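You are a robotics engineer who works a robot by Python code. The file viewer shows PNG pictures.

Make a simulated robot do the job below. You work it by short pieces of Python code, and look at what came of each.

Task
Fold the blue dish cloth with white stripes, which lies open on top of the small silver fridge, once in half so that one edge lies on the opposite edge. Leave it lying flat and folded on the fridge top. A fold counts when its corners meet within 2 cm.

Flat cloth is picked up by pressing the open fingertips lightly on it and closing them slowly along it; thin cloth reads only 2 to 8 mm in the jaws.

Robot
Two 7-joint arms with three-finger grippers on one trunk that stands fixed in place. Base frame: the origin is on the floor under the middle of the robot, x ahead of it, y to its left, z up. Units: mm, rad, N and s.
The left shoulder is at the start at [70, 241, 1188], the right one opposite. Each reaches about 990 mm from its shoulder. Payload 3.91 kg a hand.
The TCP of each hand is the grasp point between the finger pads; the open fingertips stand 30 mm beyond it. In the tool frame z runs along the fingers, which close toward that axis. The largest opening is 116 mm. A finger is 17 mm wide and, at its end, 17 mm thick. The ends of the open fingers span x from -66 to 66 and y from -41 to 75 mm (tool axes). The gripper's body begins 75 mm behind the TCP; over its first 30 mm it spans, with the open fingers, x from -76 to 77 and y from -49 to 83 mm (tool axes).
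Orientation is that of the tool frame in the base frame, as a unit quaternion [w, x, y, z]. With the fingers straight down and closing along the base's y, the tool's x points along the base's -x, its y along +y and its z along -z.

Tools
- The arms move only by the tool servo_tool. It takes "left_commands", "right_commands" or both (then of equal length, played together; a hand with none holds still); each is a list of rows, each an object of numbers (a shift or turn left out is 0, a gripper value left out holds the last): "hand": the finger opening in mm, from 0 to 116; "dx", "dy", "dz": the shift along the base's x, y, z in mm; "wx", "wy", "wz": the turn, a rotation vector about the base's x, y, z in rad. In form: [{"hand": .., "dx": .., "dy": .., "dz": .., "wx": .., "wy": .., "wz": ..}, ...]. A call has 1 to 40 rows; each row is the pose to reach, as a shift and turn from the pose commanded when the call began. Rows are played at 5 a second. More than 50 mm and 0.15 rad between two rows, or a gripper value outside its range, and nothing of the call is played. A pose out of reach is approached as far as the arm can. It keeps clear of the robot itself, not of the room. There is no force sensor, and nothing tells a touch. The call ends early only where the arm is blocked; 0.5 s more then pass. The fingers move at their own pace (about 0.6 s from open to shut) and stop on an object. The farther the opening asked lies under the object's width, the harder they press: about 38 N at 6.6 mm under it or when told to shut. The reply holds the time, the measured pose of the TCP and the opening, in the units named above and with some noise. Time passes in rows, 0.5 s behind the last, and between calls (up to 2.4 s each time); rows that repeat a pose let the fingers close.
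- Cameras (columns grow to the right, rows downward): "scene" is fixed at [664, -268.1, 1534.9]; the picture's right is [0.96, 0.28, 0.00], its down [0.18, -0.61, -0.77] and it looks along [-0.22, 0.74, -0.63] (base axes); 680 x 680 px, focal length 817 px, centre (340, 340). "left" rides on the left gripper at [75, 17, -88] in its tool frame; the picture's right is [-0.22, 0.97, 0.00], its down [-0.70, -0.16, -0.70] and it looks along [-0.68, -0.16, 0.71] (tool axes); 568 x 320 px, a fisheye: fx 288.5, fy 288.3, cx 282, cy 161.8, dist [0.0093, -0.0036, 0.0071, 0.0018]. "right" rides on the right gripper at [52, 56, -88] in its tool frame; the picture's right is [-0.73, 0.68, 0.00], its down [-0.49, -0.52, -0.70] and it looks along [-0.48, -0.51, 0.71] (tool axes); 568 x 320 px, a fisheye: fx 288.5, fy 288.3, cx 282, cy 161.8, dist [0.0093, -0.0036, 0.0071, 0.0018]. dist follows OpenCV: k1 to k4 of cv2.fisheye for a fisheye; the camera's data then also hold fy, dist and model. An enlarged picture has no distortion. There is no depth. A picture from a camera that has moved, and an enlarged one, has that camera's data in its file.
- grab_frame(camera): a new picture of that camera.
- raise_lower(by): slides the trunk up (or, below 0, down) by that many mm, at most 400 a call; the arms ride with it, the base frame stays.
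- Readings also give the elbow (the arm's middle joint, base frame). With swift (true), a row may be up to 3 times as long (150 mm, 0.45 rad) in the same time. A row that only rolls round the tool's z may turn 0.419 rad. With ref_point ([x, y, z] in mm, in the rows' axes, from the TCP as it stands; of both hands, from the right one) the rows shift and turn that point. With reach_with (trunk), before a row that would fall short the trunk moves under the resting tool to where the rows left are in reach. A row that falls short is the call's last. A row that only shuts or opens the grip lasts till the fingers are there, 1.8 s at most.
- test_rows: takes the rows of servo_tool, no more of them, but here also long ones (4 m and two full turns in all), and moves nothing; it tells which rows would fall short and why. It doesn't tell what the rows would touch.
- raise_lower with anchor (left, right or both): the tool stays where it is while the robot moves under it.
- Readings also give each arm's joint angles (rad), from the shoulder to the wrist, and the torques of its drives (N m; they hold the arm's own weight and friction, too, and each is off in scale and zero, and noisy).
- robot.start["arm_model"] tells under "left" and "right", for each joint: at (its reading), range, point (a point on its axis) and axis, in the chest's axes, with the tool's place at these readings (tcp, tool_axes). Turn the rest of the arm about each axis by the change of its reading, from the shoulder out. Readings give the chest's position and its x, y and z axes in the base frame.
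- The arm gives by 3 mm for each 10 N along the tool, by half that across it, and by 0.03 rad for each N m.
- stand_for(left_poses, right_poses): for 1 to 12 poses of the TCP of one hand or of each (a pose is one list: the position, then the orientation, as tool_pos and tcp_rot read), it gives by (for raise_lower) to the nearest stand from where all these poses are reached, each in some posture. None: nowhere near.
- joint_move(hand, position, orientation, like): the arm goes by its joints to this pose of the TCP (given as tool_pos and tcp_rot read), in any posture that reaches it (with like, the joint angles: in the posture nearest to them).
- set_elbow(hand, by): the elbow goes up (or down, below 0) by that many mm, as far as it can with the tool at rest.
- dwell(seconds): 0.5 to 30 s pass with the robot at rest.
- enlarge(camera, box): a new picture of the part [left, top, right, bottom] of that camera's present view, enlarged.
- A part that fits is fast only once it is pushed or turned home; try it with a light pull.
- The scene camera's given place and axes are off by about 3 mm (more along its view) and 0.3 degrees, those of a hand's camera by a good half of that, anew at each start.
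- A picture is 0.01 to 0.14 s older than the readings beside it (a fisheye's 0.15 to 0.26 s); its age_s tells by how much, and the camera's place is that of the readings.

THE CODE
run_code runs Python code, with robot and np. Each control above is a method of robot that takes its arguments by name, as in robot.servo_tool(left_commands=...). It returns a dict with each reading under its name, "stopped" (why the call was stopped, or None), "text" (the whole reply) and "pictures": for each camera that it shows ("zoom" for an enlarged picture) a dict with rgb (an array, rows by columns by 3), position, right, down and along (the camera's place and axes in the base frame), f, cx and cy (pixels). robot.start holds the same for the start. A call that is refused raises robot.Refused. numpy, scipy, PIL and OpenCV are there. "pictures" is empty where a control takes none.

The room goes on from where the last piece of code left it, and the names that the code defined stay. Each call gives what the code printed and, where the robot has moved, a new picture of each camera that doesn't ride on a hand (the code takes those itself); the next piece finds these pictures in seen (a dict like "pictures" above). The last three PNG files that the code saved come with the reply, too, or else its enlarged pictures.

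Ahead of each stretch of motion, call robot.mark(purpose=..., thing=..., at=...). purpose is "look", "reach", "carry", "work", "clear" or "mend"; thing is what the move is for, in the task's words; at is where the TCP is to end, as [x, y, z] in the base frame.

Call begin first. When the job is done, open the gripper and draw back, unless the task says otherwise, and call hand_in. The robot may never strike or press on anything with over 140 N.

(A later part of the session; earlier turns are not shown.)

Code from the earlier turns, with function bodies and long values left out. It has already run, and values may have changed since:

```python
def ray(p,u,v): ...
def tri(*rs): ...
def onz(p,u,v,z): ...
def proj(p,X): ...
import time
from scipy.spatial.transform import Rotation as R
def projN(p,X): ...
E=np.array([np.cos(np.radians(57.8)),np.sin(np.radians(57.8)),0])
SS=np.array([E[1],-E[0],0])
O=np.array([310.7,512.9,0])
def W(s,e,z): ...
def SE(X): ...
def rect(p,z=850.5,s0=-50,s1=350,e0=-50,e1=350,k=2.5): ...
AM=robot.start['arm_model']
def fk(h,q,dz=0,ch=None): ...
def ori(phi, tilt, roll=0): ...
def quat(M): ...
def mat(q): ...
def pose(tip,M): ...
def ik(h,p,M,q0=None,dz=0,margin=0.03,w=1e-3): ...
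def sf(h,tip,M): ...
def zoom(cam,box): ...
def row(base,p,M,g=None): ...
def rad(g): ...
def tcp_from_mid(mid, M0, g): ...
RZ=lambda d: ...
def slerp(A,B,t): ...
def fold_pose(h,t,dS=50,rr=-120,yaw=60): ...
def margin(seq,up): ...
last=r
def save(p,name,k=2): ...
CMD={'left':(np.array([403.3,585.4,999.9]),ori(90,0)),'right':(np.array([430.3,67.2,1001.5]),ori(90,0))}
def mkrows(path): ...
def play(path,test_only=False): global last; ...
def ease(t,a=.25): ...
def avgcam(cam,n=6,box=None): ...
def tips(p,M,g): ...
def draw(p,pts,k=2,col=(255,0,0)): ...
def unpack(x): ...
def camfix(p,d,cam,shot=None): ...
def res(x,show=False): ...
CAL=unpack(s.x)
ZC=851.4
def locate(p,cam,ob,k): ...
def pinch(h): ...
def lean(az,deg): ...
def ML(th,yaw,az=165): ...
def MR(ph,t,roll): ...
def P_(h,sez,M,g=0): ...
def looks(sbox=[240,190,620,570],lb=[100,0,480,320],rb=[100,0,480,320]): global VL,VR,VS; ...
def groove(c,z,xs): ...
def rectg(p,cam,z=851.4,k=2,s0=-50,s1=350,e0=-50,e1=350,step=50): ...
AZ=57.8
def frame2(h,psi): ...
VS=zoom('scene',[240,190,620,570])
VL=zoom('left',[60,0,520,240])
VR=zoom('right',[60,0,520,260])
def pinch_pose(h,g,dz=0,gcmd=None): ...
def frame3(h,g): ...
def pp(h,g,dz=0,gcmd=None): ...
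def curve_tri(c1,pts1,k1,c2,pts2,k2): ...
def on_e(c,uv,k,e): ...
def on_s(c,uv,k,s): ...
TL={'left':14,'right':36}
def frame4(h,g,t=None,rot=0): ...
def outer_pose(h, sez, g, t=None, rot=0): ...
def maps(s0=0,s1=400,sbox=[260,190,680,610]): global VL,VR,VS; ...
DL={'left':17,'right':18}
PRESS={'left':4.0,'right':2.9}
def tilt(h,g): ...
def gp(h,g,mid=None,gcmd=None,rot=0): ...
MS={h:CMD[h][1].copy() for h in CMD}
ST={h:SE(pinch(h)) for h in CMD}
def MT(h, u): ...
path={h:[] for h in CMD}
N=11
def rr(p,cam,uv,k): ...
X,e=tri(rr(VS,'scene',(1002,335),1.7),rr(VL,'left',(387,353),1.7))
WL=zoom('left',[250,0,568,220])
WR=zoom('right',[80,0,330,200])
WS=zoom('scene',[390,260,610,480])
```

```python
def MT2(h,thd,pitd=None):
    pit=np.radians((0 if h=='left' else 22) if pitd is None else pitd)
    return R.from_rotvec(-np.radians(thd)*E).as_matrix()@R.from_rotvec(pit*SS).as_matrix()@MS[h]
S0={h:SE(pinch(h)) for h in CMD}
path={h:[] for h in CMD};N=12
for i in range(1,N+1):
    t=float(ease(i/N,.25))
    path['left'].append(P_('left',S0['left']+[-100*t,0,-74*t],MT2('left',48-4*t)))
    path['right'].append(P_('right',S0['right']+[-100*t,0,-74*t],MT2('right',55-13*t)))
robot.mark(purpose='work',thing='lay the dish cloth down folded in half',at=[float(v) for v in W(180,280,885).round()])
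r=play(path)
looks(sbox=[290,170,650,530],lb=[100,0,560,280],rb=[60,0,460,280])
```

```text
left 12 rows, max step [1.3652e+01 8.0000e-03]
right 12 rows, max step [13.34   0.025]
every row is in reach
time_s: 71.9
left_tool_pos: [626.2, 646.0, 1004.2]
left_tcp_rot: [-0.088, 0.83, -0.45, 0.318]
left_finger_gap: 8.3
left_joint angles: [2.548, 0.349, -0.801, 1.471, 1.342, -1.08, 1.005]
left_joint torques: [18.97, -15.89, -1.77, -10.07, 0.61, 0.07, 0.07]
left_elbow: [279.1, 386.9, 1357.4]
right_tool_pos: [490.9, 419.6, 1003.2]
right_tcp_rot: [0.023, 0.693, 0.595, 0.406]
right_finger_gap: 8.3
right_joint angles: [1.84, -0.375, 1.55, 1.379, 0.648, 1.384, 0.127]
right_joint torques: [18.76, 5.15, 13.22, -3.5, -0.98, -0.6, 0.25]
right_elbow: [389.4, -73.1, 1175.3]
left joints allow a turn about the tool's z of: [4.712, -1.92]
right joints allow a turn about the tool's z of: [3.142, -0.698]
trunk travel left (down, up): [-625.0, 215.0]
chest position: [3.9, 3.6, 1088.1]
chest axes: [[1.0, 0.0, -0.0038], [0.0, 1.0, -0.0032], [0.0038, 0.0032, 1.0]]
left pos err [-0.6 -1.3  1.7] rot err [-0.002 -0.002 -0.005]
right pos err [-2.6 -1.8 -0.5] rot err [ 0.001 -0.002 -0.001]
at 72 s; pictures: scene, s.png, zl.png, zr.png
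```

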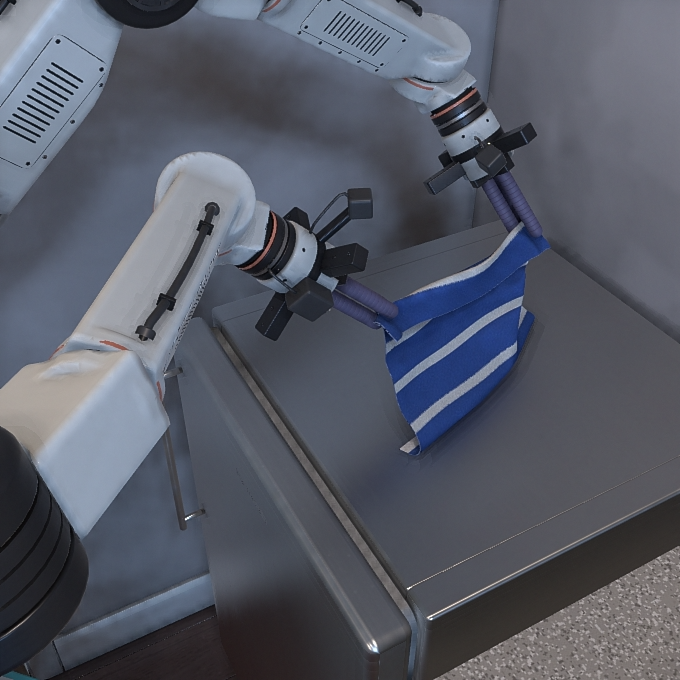

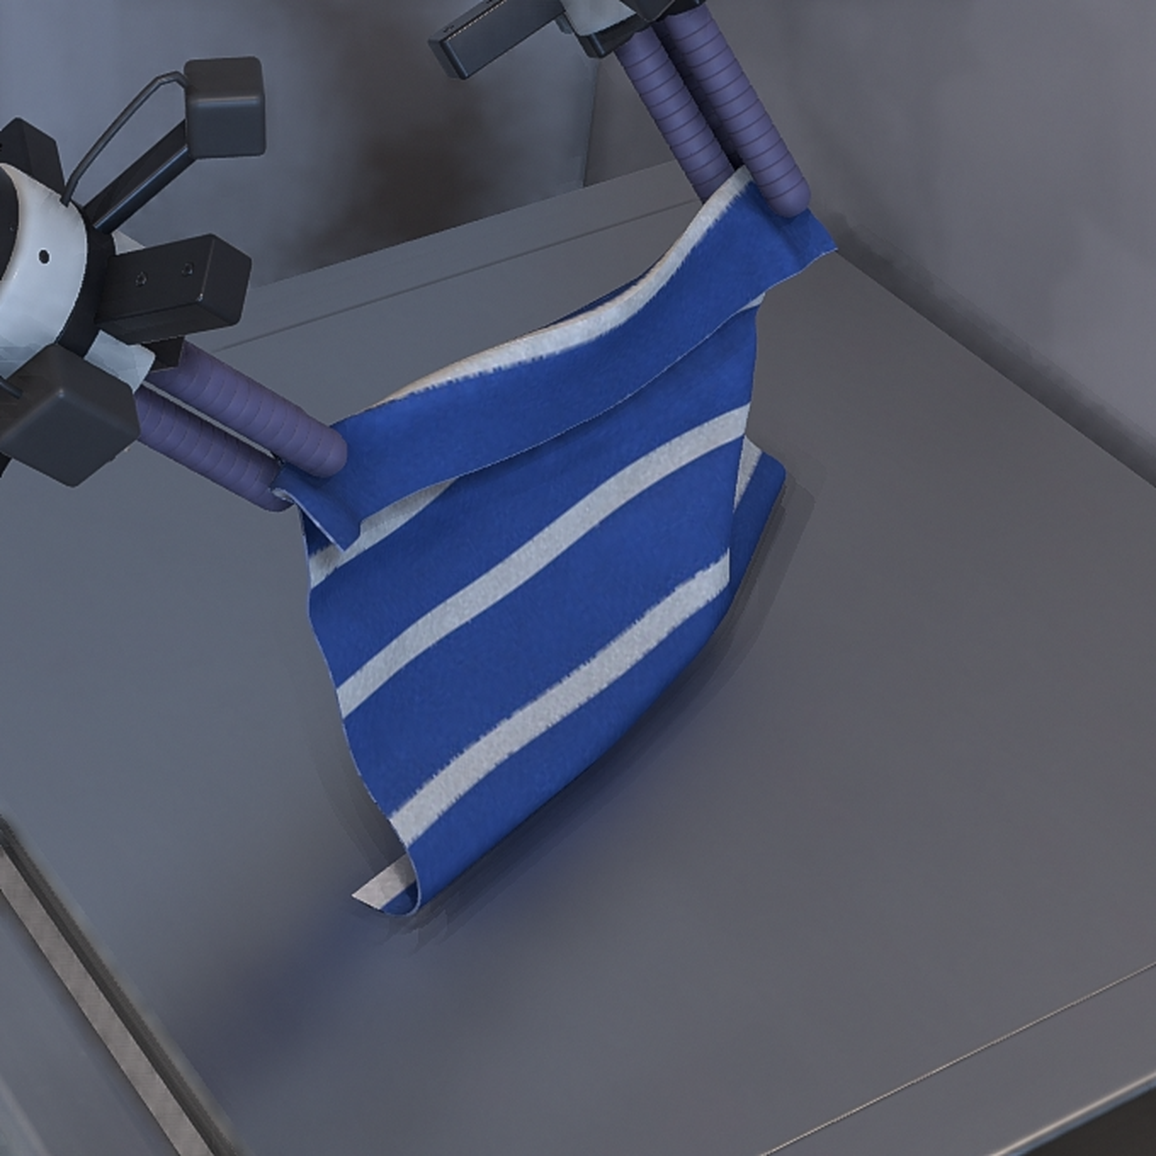

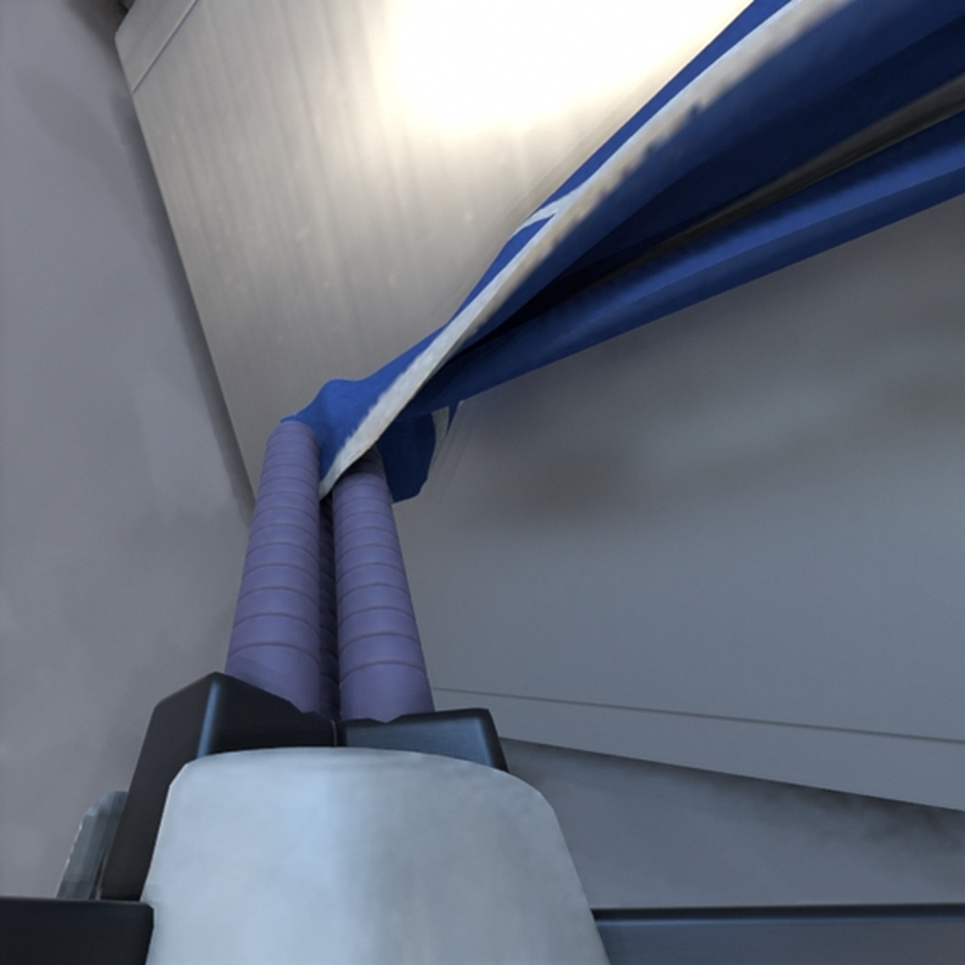

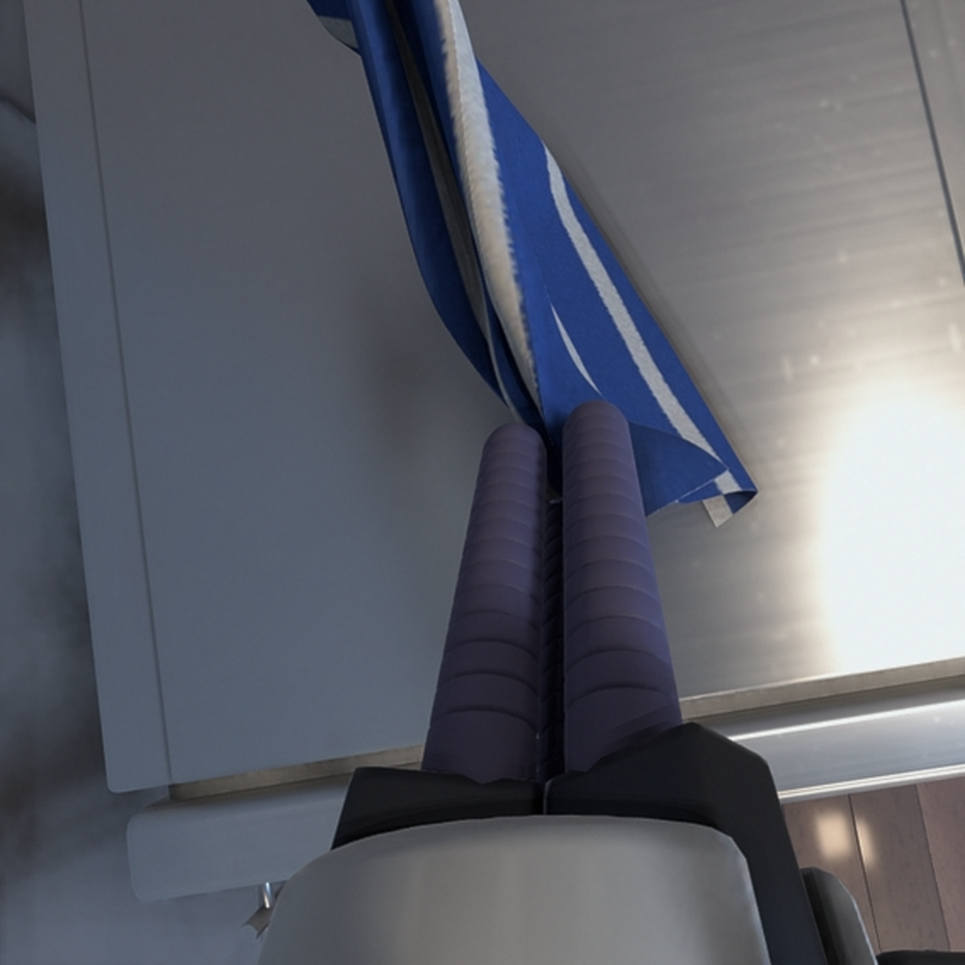

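```python
X,e=tri(rr(VS,'scene',(351,896),1.7),rr(VR,'right',(718,527),1.7));print('A',SE(X).round(1),e)
X,e=tri(rr(VS,'scene',(420,900),1.7),rr(VR,'right',(757,491),1.7));print('loop near',SE(X).round(1),e)
c=camfix(VS,CAL,'scene')
for uv in [(787,475),(735,600),(700,655),(550,800)]: print(uv,SE(onz(c,uv[0]/1.7,uv[1]/1.7,860)).round())
print({h:SE(pinch(h)).round(1) for h in CMD})
WS=zoom('scene',[385,280,565,460]);save(WS,'s.png',1.6)
```

```text
A [ 2.791e+02 -8.000e-01  8.524e+02] [0.9, 0.9]
loop near [302.2   9.  862.1] [0.6, 0.6]
(787, 475) [234. 298. 860.]
(735, 600) [271. 219. 860.]
(700, 655) [283. 183. 860.]
(550, 800) [298.  81. 860.]
{'left': array([212. , 281. , 986.8]), 'right': array([214.6,  31.5, 987.9])}
at 72 s; pictures: s.png
```

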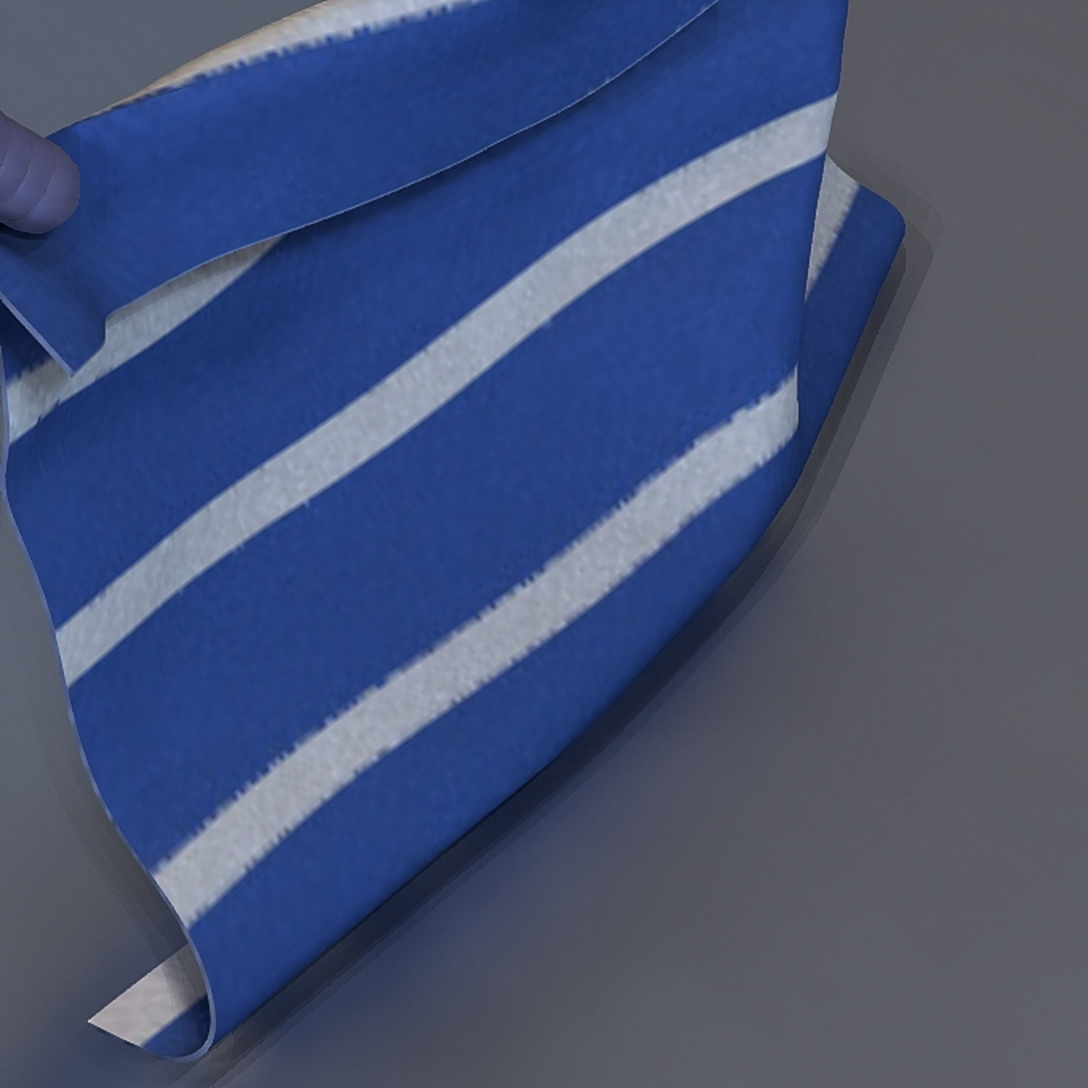

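```python
import itertools
def simulate(rows,start,par,T_extra=.6,x0=None,dt=2e-4,rec=50):
    # rows: list of (s,z) of the hanging point, 5 per second; par: arrays c(mm), curl(rad), mu, damp, tau, L
    c,curl,mu,damp,tau,L=[np.array(a,float)[:,None] for a in zip(*par)]
    n=15;h=L/n;B=9810*c**3 # per unit mass-per-length
    x=np.zeros((len(par),n+1,2));x[:,:,0]=start[0];x[:,:,1]=start[1]-h*np.arange(n+1)
    rest=np.zeros((len(par),n-1));rest[:,-5:-1]=curl/4
    if x0 is not None:x=x0.copy()
    v=np.zeros_like(x);ts=np.arange(len(rows)+1)*.2;RS=np.vstack([start,rows])
    a1=np.tile(np.array(start,float),(len(par),1));a2=a1.copy();out=[]
    for k in range(int((ts[-1]+T_extra)/dt)):
        aim=np.array([np.interp(k*dt,ts,RS[:,0]),np.interp(k*dt,ts,RS[:,1])])
        a1+=(aim-a1)*dt/tau;a2+=(a1-a2)*dt/tau
        d=np.diff(x,axis=1);l=np.linalg.norm(d,axis=2);u=d/l[...,None];nn=np.stack([-u[...,1],u[...,0]],-1)
        th=np.arctan2(u[:,:-1,0]*u[:,1:,1]-u[:,:-1,1]*u[:,1:,0],(u[:,:-1]*u[:,1:]).sum(-1))
        om=(np.diff(v,axis=1)*nn).sum(-1)/l
        Mo=B*(th+rest+.004*np.diff(om,axis=1))/h
        Mp=np.pad(Mo,((0,0),(1,1)));Q=(Mp[:,1:]-Mp[:,:-1])/l
        F=np.zeros_like(x);F[:,1:]+=Q[...,None]*nn;F[:,:-1]-=Q[...,None]*nn
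        v+=dt*(F/h[...,None]-damp[...,None]*v);v[...,1]-=9810*dt
        p=x+v*dt;p[:,0]=a2;pen=np.zeros(x.shape[:2])
        for it in range(2):
            for o in(0,1):
                d=p[:,o+1::2]-p[:,o:-1:2];l=np.linalg.norm(d,axis=2);cc=d*((l-h)/l)[...,None]
                w=np.full(cc.shape[1],.5);
                if o==0:w[0]=0
                p[:,o:-1:2]+=cc*w[None,:,None];p[:,o+1::2]-=cc*(1-w)[None,:,None]
            pn=np.maximum(-p[...,1],0);p[...,1]+=pn
            dx=p[...,0]-x[...,0];p[...,0]-=np.clip(dx,-mu*pn,mu*pn)
        v=(p-x)/dt;x=p
        if k%rec==0:out.append(x.copy())
    return np.array(out)
def trailing(x): return (x[:,-1,0]>x[:,-3,0])
PAR=list(itertools.product([12,18],np.radians([15,30,45]),[.5,.9],[.7,4],[.07,.11],[196]))
t0=time.time()
old=[(313,211)]*4+[(313-100*float(ease(i/12)),211-74*float(ease(i/12))) for i in range(1,13)]
o=simulate(old,(313,211),PAR);print(time.time()-t0)
tr=trailing(o[-1]).reshape(2,3,2,2,2);print('by curl',tr.mean((0,2,3,4)),'by mu',tr.mean((0,1,3,4)),'by c',tr.mean((1,2,3,4)))
print(o[-1][~trailing(o[-1])][:,[0,5,10,12,13,15]].round()[:3])
X0=o[-1]
```

```text
24.1744167804718
by curl [1. 1. 1.] by mu [1. 1.] by c [1. 1.]
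[]
at 72 s; pictures: none, as the robot has not moved
```

```python
print(o[70][[0,8,16,40]][:,[0,8,11,13,15]].round())
PAR=list(itertools.product([12,18],-np.radians([15,35,60]),[.5,.9],[.7,4],[.07,.11],[196]))
o=simulate(old,(313,211),PAR)
print(o[70][[0,8,16,40]][:,[0,8,11,13,15]].round())
tr=trailing(o[-1]).reshape(2,3,2,2,2);print('by curl',tr.mean((0,2,3,4)),'by mu',tr.mean((0,1,3,4)),'by c',tr.mean((1,2,3,4)))
print(o[-1][~trailing(o[-1])][:,[0,5,10,12,13,15]].round()[[0,-1]])
X0=o[-1]
```

```text
[[[313. 211.]
  [313. 106.]
  [313.  67.]
  [313.  41.]
  [313.  15.]]

 [[313. 211.]
  [313. 106.]
  [313.  67.]
  [313.  41.]
  [313.  15.]]

 [[313. 211.]
  [313. 106.]
  [313.  67.]
  [313.  41.]
  [312.  15.]]

 [[313. 211.]
  [313. 106.]
  [314.  67.]
  [314.  41.]
  [311.  15.]]]
[[[313. 211.]
  [313. 106.]
  [313.  67.]
  [313.  41.]
  [313.  15.]]

 [[313. 211.]
  [313. 106.]
  [313.  67.]
  [313.  41.]
  [314.  15.]]

 [[313. 211.]
  [313. 106.]
  [312.  67.]
  [313.  41.]
  [314.  15.]]

 [[313. 211.]
  [313. 106.]
  [311.  67.]
  [312.  41.]
  [316.  15.]]]
by curl [1. 1. 1.] by mu [1. 1.] by c [1. 1.]
Traceback (most recent call last):
  File "code44", line 6, in <module>
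    print(o[-1][~trailing(o[-1])][:,[0,5,10,12,13,15]].round()[[0,-1]])
          ~~~~~~~~~~~~~~~~~~~~~~~~~~~~~~~~~~~~~~~~~~~~~~~~~~~~^^^^^^^^
IndexError: index 0 is out of bounds for axis 0 with size 0
at 72 s; pictures: none, as the robot has not moved
```

```python
PAR=list(itertools.product([24,36],np.radians([35,60,85]),[.45,.8],[.7,4],[.07,.11],[196]))
o=simulate(old,(313,211),PAR,dt=3e-4,rec=33)
hang=o[75];ang=np.degrees(np.arctan2(hang[:,-3,0]-hang[:,-1,0],hang[:,-3,1]-hang[:,-1,1])).reshape(2,3,2,2,2)
print('bottom lean',ang[:,:,0,1,0].round())
tr=trailing(o[-1]).reshape(2,3,2,2,2);print('trail by c,curl,mu',tr.mean((3,4)))
X0=o[-1]
def trial(rows,name):
    o=simulate(rows,(213,137),PAR,x0=X0,dt=3e-4,rec=33)
    tr=trailing(o[-1]).reshape(2,3,2,2,2)
    d=o[:,:,1]-o[:,:,0];top=np.degrees(np.arctan2(d[...,0],-d[...,1]))
    print(name,'ok',tr.mean().round(2),tr.mean((2,3,4)).ravel(),'tip s',np.percentile(o[-1][:,-1,0][tr.ravel()],[0,50,100]).round(),'top angle',top.min().round(),top.max().round())
    return o
up=[(222,148),(245,172),(280,200),(325,218),(372,226),(400,228)]
o1=trial(up+[(355,212),(310,192),(270,172),(240,150),(230,140)],'plain')
o2=trial(up+[(320,205),(262,172),(236,148),(230,140)],'swift')
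o3=trial(up+[(400,228),(390,215),(360,205),(325,200),(290,194),(260,180),(240,158),(230,140)],'drag')
```

```text
bottom lean [[ 8. 14. 20.]
 [16. 28. 42.]]
trail by c,curl,mu [[[0.   0.25]
  [0.   0.  ]
  [0.   0.  ]]

 [[0.   0.  ]
  [0.   0.  ]
  [0.   0.  ]]]
plain ok 0.38 [0.5  0.5  0.5  0.5  0.25 0.  ] tip s [309. 318. 331.] top angle -21.0 28.0
swift ok 0.73 [1.    0.875 0.875 0.75  0.625 0.25 ] tip s [272. 316. 339.] top angle -28.0 39.0
drag ok 0.25 [0.875 0.5   0.    0.125 0.    0.   ] tip s [288. 302. 307.] top angle -23.0 35.0
at 72 s; pictures: none, as the robot has not moved
```

```python
import inspect
looks(sbox=[200,120,680,600],lb=[40,0,528,320],rb=[40,0,528,320])
print(PAR[:4], len(PAR)); print(X0[0].round())
print(last['text'])
```

```text
[(24, np.float64(0.6108652381980153), 0.45, 0.7, 0.07, 196), (24, np.float64(0.6108652381980153), 0.45, 0.7, 0.11, 196), (24, np.float64(0.6108652381980153), 0.45, 4, 0.07, 196), (24, np.float64(0.6108652381980153), 0.45, 4, 0.11, 196)] 48
[[213. 137.]
 [216. 124.]
 [218. 111.]
 [222.  99.]
 [226.  86.]
 [230.  74.]
 [237.  63.]
 [244.  52.]
 [254.  43.]
 [265.  37.]
 [278.  33.]
 [290.  28.]
 [301.  21.]
 [304.   8.]
 [294.   0.]
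 [281.   0.]]
time_s: 71.9
left_tool_pos: [626.2, 646.0, 1004.2]
left_tcp_rot: [-0.088, 0.83, -0.45, 0.318]
left_finger_gap: 8.3
left_joint angles: [2.548, 0.349, -0.801, 1.471, 1.342, -1.08, 1.005]
left_joint torques: [18.97, -15.89, -1.77, -10.07, 0.61, 0.07, 0.07]
left_elbow: [279.1, 386.9, 1357.4]
right_tool_pos: [490.9, 419.6, 1003.2]
right_tcp_rot: [0.023, 0.693, 0.595, 0.406]
right_finger_gap: 8.3
right_joint angles: [1.84, -0.375, 1.55, 1.379, 0.648, 1.384, 0.127]
right_joint torques: [18.76, 5.15, 13.22, -3.5, -0.98, -0.6, 0.25]
right_elbow: [389.4, -73.1, 1175.3]
left joints allow a turn about the tool's z of: [4.712, -1.92]
right joints allow a turn about the tool's z of: [3.142, -0.698]
trunk travel left (down, up): [-625.0, 215.0]
chest position: [3.9, 3.6, 1088.1]
chest axes: [[1.0, 0.0, -0.0038], [0.0, 1.0, -0.0032], [0.0038, 0.0032, 1.0]]
at 72 s; pictures: s.png, zl.png, zr.png
```

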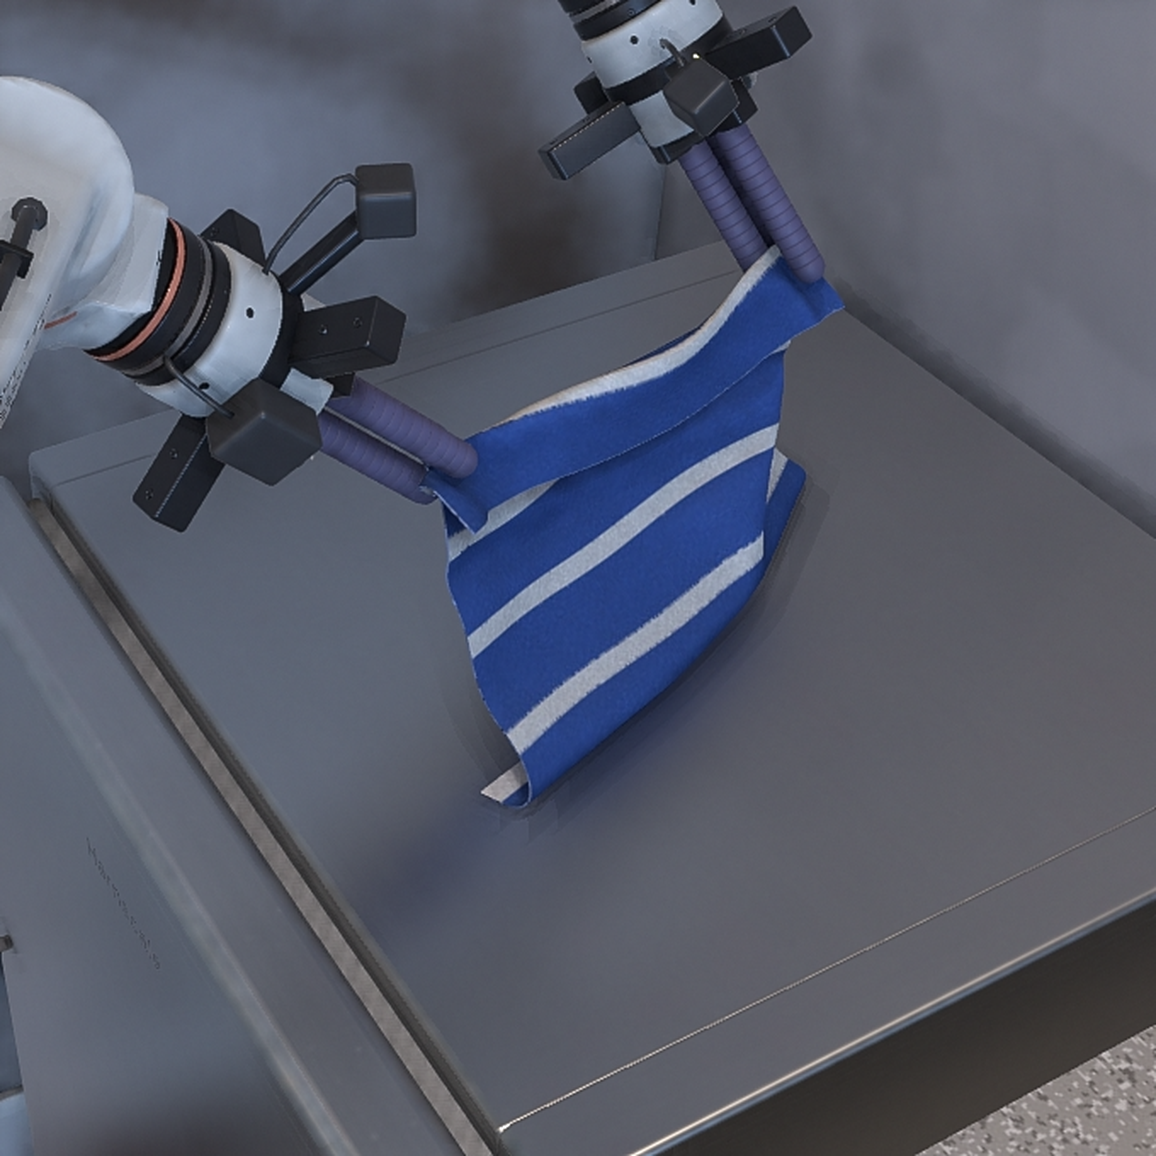

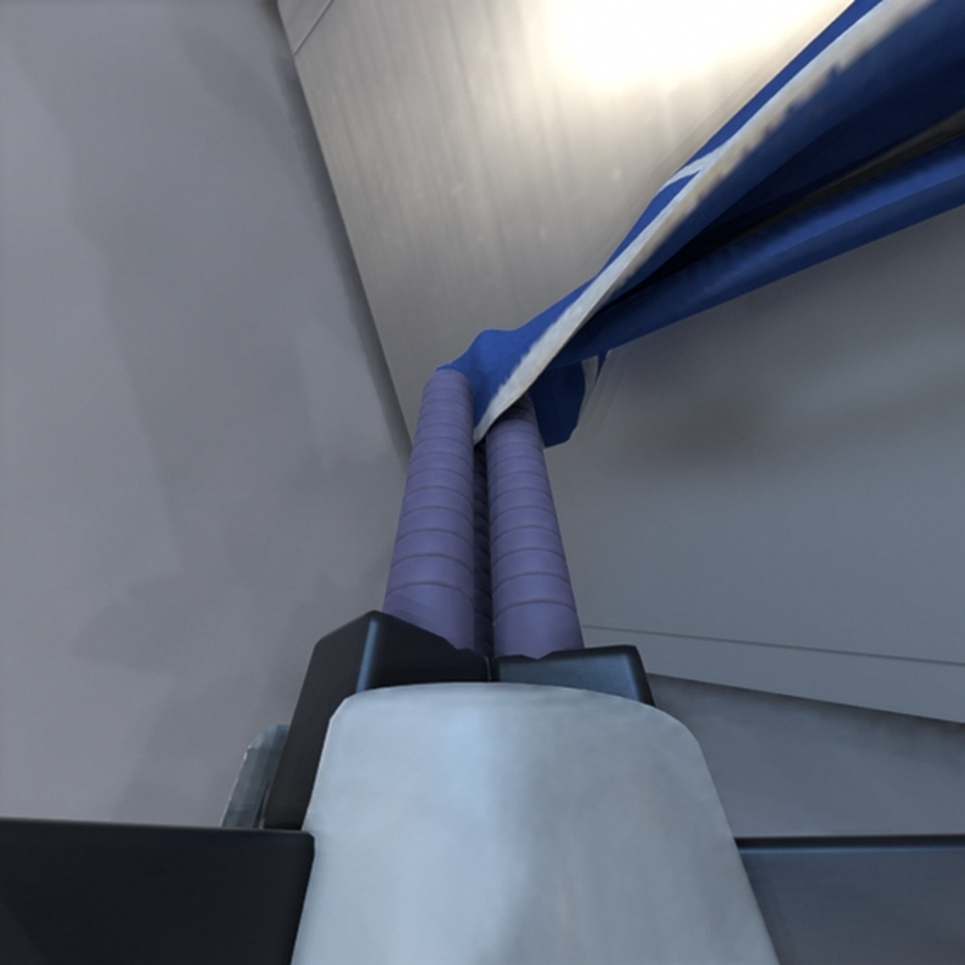

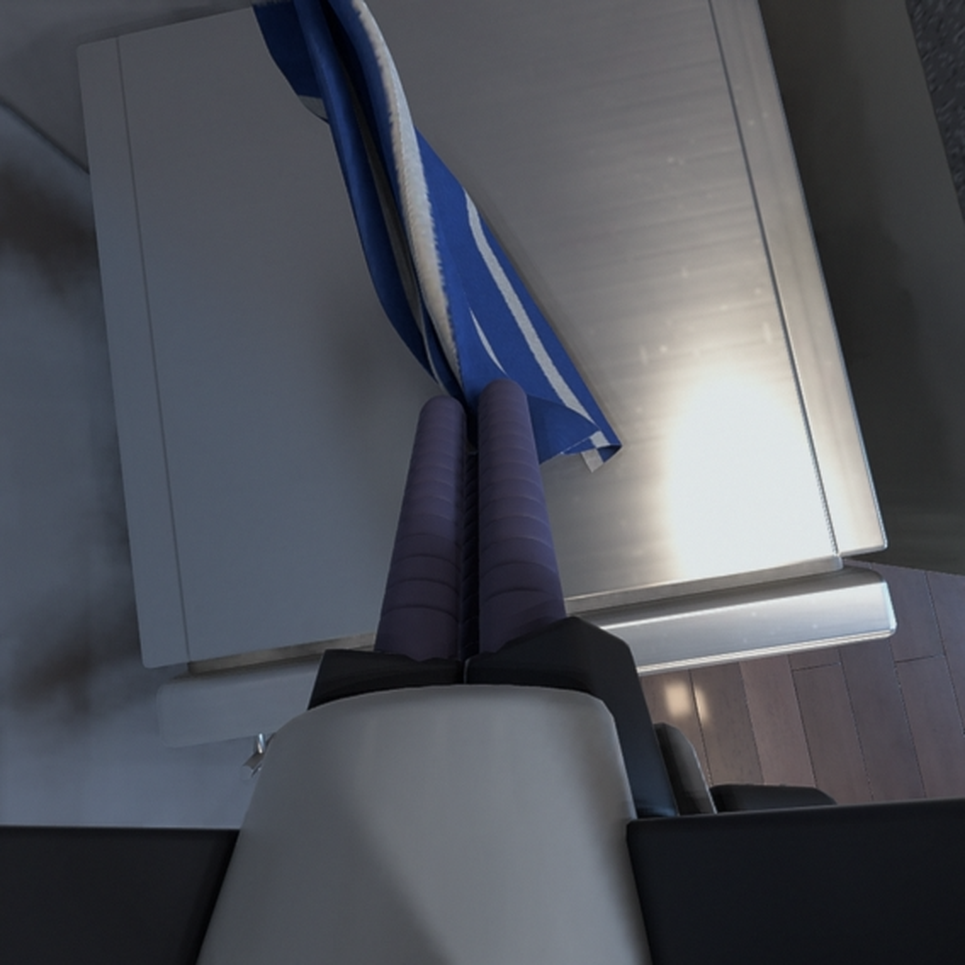

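```python
print(O,E,SS,AZ,MS,TL,DL,PRESS)
p=robot.grab_frame(camera='scene')['pictures']['scene'];save(p,'full.png',1.6)
```

```text
[310.7 512.9   0. ] [0.53287628 0.84619317 0.        ] [ 0.84619317 -0.53287628  0.        ] 57.8 {'left': array([[ 0.47863142, -0.87799469,  0.00610614],
       [-0.8526531 , -0.46313472,  0.24184482],
       [-0.20951051, -0.12096095, -0.97029573]]), 'right': array([[ 0.48672644,  0.87351674, -0.00811655],
       [ 0.77290811, -0.42630001,  0.46998017],
       [ 0.40707546, -0.23502513, -0.88263965]])} {'left': 14, 'right': 36} {'left': 17, 'right': 18} {'left': 4.0, 'right': 2.9}
at 72 s; pictures: full.png
```

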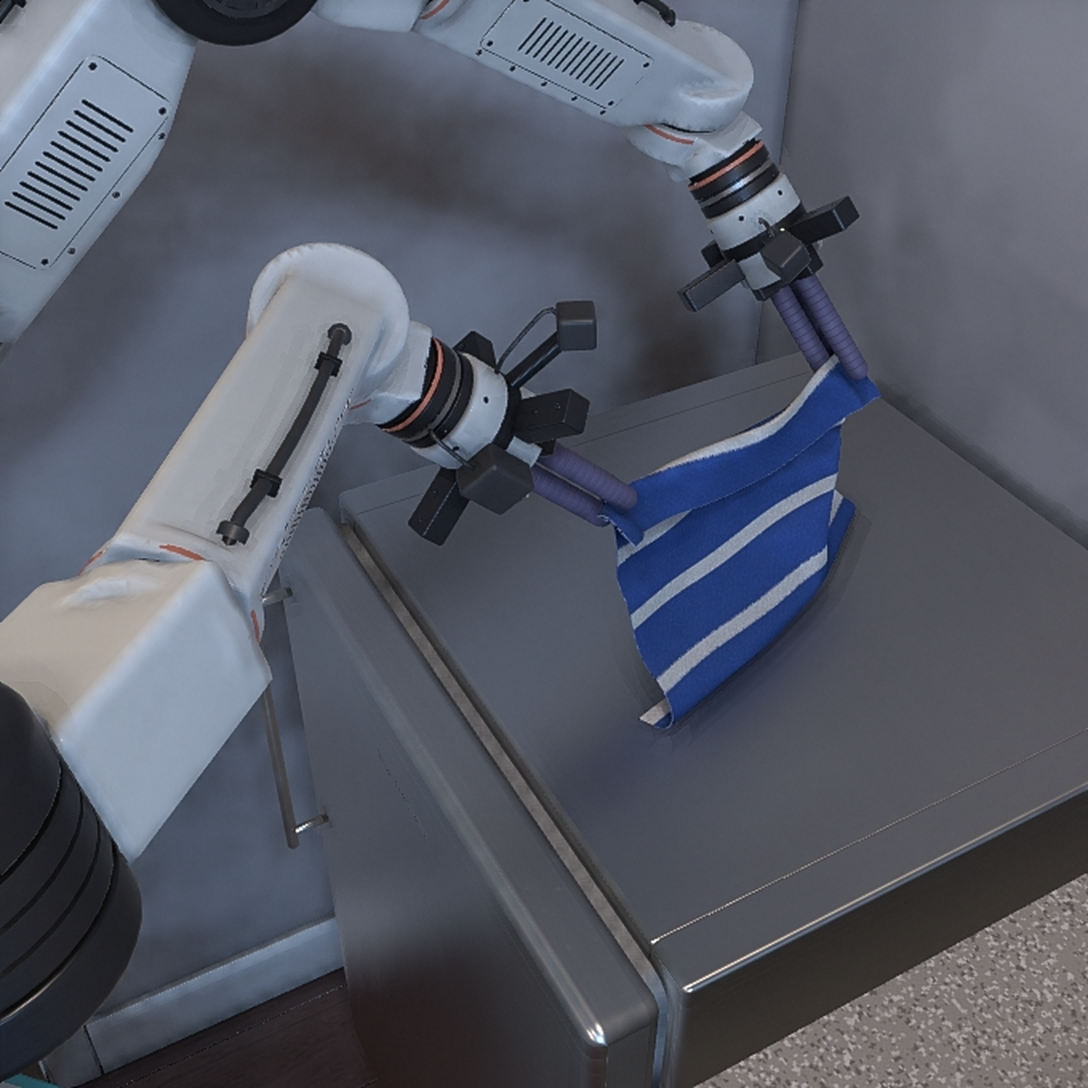

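```python
PR=robot.grab_frame(camera='right')['pictures']['right'];PL=robot.grab_frame(camera='left')['pictures']['left']
save(PR,'r.png',2.2);save(PL,'l.png',2.2)
ZR=zoom('right',[380,0,568,260]);save(ZR,'zr.png',1.7)
print(ZR['rgb'].shape)
```

```text
(568, 568, 3)
at 72 s; pictures: r.png, l.png, zr.png
```

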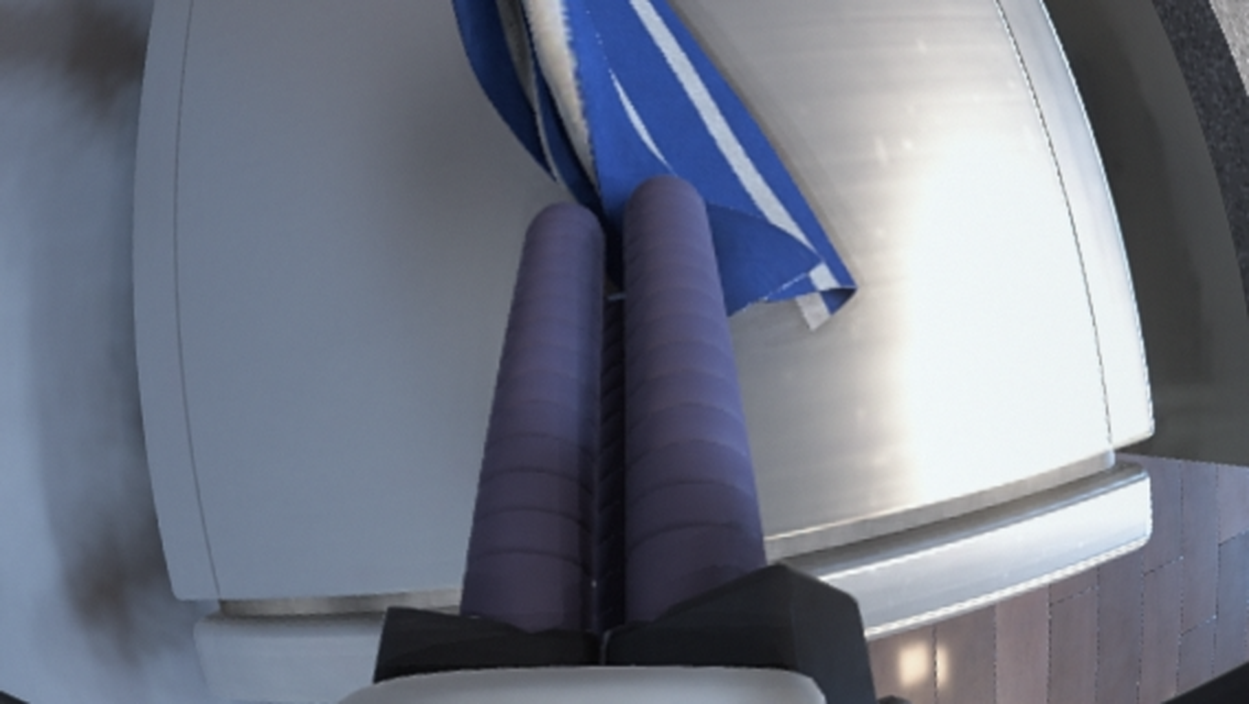

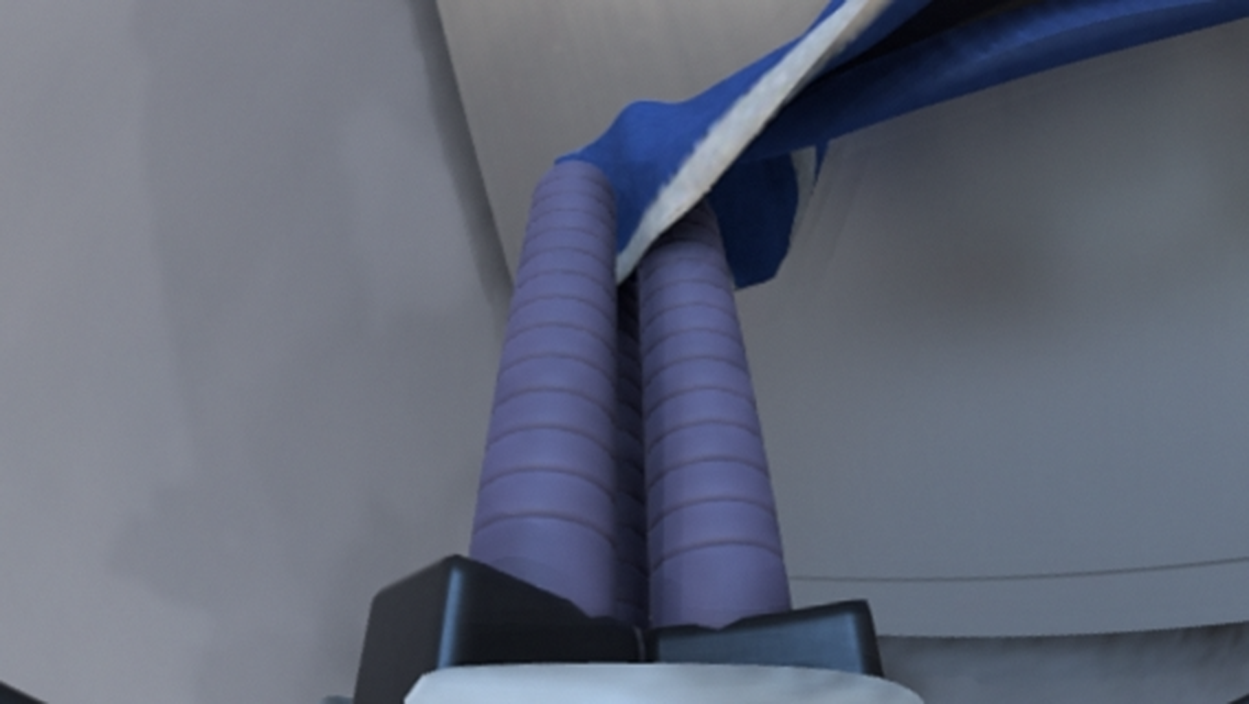

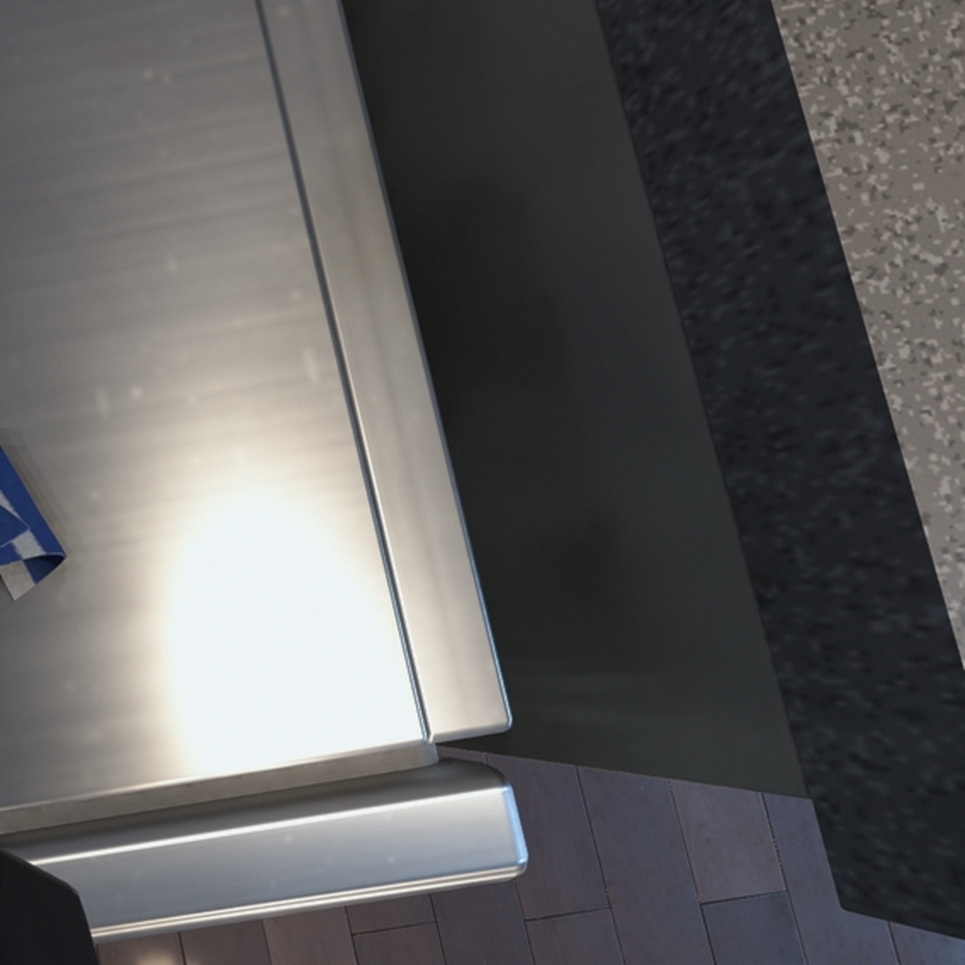

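```python
PS=robot.grab_frame(camera='scene')['pictures']['scene']
def plane(r1,r2):
    n=np.cross(r1[1],r2[1]);n/=np.linalg.norm(n);return n,n@r1[0]
def cut(r,pl):
    t=(pl[1]-pl[0]@r[0])/(pl[0]@r[1]);return r[0]+t*r[1]
sp=plane(rr(PS,'scene',(752,1087),1.6),rr(PS,'scene',(1087,905),1.6))
for uv in [(771,0),(870,345),(964,672)]:
    X=cut(rr(ZR,'right',uv,1.7),sp);print('counter edge',X.round(),'x-y',round(X[0]-X[1]),'x+y',round(X[0]+X[1]))
sp=plane(rr(PS,'scene',(688,991),1.6),rr(PS,'scene',(1087,783),1.6))
for uv in [(341,0),(510,720)]:
    X=cut(rr(ZR,'right',uv,1.7),sp);print('fridge edge',X.round(),'x-y',round(X[0]-X[1]),'x+y',round(X[0]+X[1]))
sp=plane(rr(PS,'scene',(654,943),1.6),rr(PS,'scene',(1087,729),1.6))
for uv in [(258,0),(428,738)]:
    X=cut(rr(ZR,'right',uv,1.7),sp);print('seam',X.round(),'x-y',round(X[0]-X[1]),'x+y',round(X[0]+X[1]))
Z=zoom('scene',[380,540,480,640]);save(Z,'s.png',1.3)
Z2=zoom('right',[470,170,540,240]);save(Z2,'zr.png',1.5)
```

```text
counter edge [862. 277. 903.] x-y 585 x+y 1138
counter edge [771. 187. 904.] x-y 583 x+y 958
counter edge [691. 109. 904.] x-y 582 x+y 800
fridge edge [854. 398. 851.] x-y 456 x+y 1252
fridge edge [624. 167. 848.] x-y 457 x+y 791
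seam [834. 428. 851.] x-y 406 x+y 1263
seam [598. 192. 850.] x-y 406 x+y 789
at 72 s; pictures: s.png, zr.png
```

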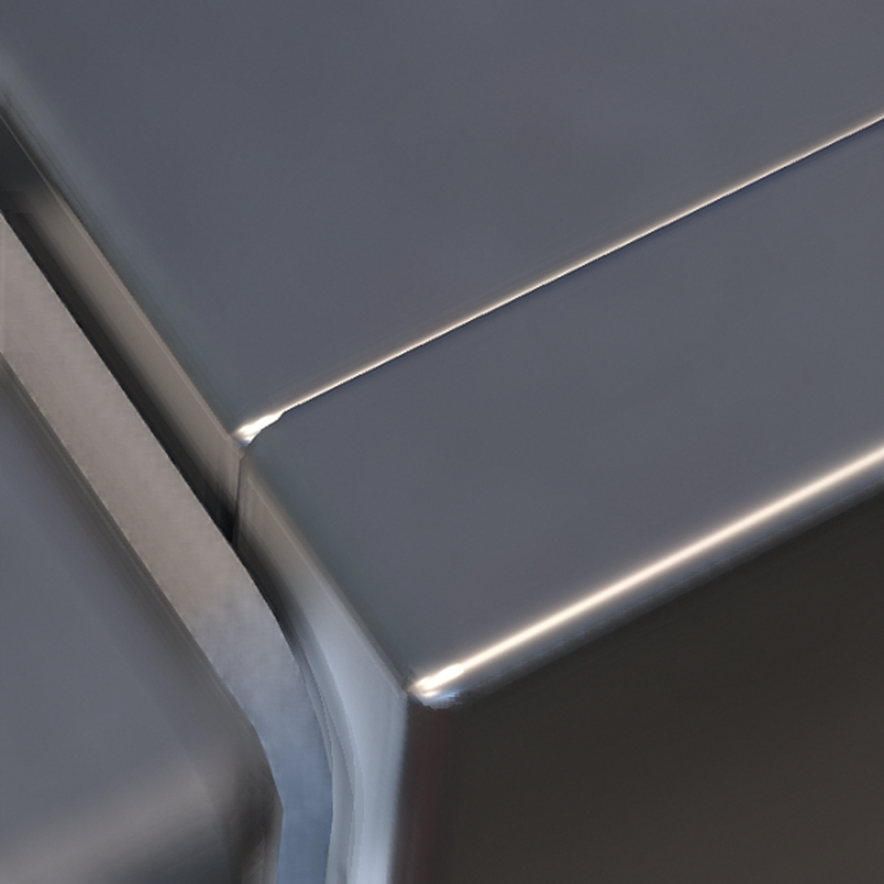

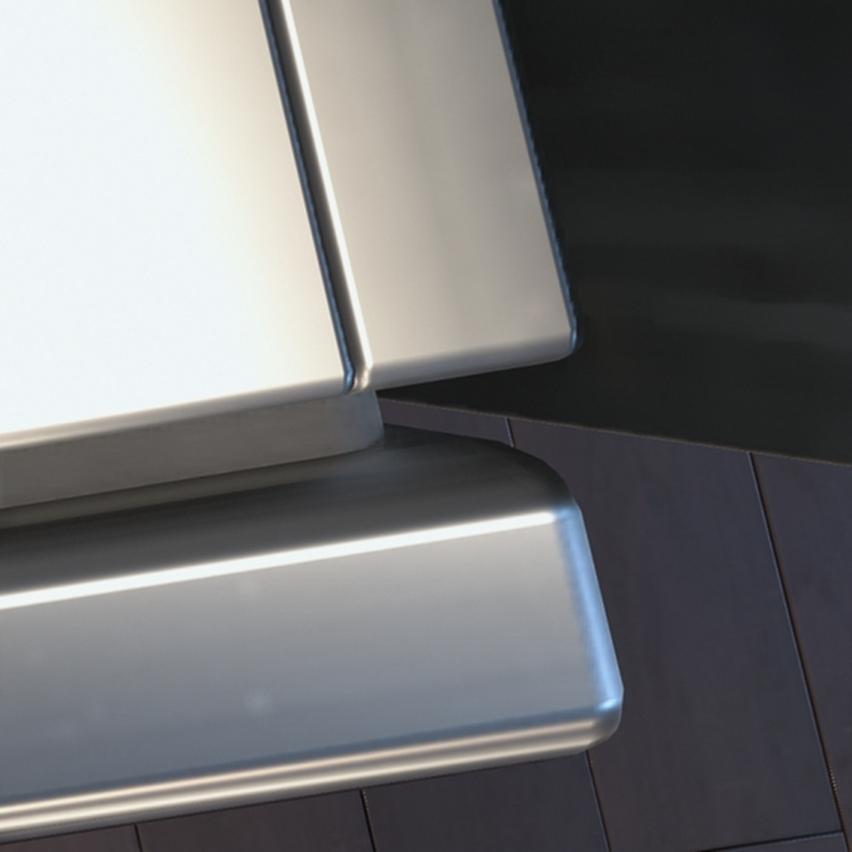

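```python
OLD=dict(O=O.copy(),E=E.copy(),SS=SS.copy(),AZ=AZ,MS={h:MS[h].copy() for h in MS})
Rz_=R.from_rotvec([0,0,np.radians(45-OLD['AZ'])]).as_matrix()
AZ=45.;O=np.array([233.5,549.5,0]);E=np.array([1,1,0])/2**.5;SS=np.array([1,-1,0])/2**.5
MS={h:Rz_@OLD['MS'][h] for h in MS}
HH=('left','right')
for h in HH: print(h,SE(pinch(h)).round(1))
print(np.linalg.norm(pinch('left')-pinch('right')))
for s,e in [(490,50),(490,354),(338,50),(338,354),(547,354),(470,340),(450,340)]: print(s,e,proj(PS,W(s,e,851)).round())
Q={h:np.array(last[h+'_joint angles']) for h in HH}
def chk(h,sez,th,pit=None,q0=None):
    p,M,_=P_(h,sez,MT2(h,th,pit));q,err=ik(h,p,M,Q[h] if q0 is None else q0,dz=-100)
    rg=np.array(AM[h]['range']);print(h,sez,th,pit,'err',round(err,1),q.round(2),'lim',np.minimum(q-rg[:,0],rg[:,1]-q).min().round(2))
for sez in [(612,330,1055),(612,330,995),(450,330,980),(320,330,910),(363,330,860)]:
    for th in (48,40):chk('left',sez,th)
for sez in [(612,78,1055),(612,78,995),(450,78,980),(320,78,910),(363,78,860)]:
    for th in (50,42):chk('right',sez,th)
```

```text
left [225.  349.7 986.8]
right [282.8 107.  987.9]
249.5157166954688
490 50 [437. 551.]
490 354 [659. 445.]
338 50 [362. 452.]
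338 354 [570. 368.]
547 354 [698. 479.]
470 340 [637. 438.]
450 340 [625. 427.]
left (612, 330, 1055) 48 None err 0.0 [ 2.17  0.1  -0.44  0.8   1.29 -1.15  1.6 ] lim 0.5
left (612, 330, 1055) 40 None err 0.0 [ 2.1   0.09 -0.47  0.63  1.17 -1.29  1.81] lim 0.49
left (612, 330, 995) 48 None err 0.0 [ 2.12  0.08 -0.45  0.88  1.36 -1.07  1.46] lim 0.49
left (612, 330, 995) 40 None err 0.0 [ 2.07  0.06 -0.49  0.75  1.23 -1.17  1.66] lim 0.46
left (450, 330, 980) 48 None err 0.0 [ 2.34  0.22 -0.52  1.27  1.41 -1.07  1.09] lim 0.62
left (450, 330, 980) 40 None err 0.0 [ 2.31  0.15 -0.57  1.22  1.31 -1.1   1.23] lim 0.55
left (320, 330, 910) 48 None err 0.0 [ 2.37  0.41 -0.6   1.41  1.44 -1.07  0.8 ] lim 0.59
left (320, 330, 910) 40 None err 0.0 [ 2.35  0.32 -0.63  1.4   1.35 -1.05  0.89] lim 0.62
left (363, 330, 860) 48 None err 0.0 [ 2.25  0.39 -0.51  1.38  1.49 -0.99  0.74] lim 0.71
left (363, 330, 860) 40 None err 0.0 [ 2.23  0.3  -0.56  1.36  1.4  -0.97  0.85] lim 0.7
right (612, 78, 1055) 50 None err 0.0 [ 1.9   0.13  1.48  1.49  0.7   1.35 -0.09] lim 0.53
right (612, 78, 1055) 42 None err 0.0 [ 1.85  0.16  1.56  1.47  0.77  1.34 -0.11] lim 0.56
right (612, 78, 995) 50 None err 0.0 [1.86 0.13 1.4  1.53 0.64 1.28 0.03] lim 0.53
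right (612, 78, 995) 42 None err 0.0 [1.82 0.16 1.46 1.51 0.74 1.23 0.02] lim 0.56
right (450, 78, 980) 50 None err 0.0 [ 1.9  -0.15  1.41  1.53  0.56  1.48  0.19] lim 0.25
right (450, 78, 980) 42 None err 0.0 [ 1.84 -0.1   1.47  1.54  0.61  1.42  0.22] lim 0.3
right (320, 78, 910) 50 None err 10.2 [ 1.48 -0.37  1.57  1.45  0.03  1.81  0.01] lim 0.03
right (320, 78, 910) 42 None err 0.0 [ 1.69 -0.37  1.46  1.44  0.38  1.59  0.29] lim 0.03
right (363, 78, 860) 50 None err 0.0 [ 1.73 -0.37  1.28  1.44  0.39  1.51  0.37] lim 0.03
right (363, 78, 860) 42 None err 0.0 [ 1.69 -0.3   1.33  1.48  0.43  1.43  0.43] lim 0.1
at 72 s; pictures: none, as the robot has not moved
```

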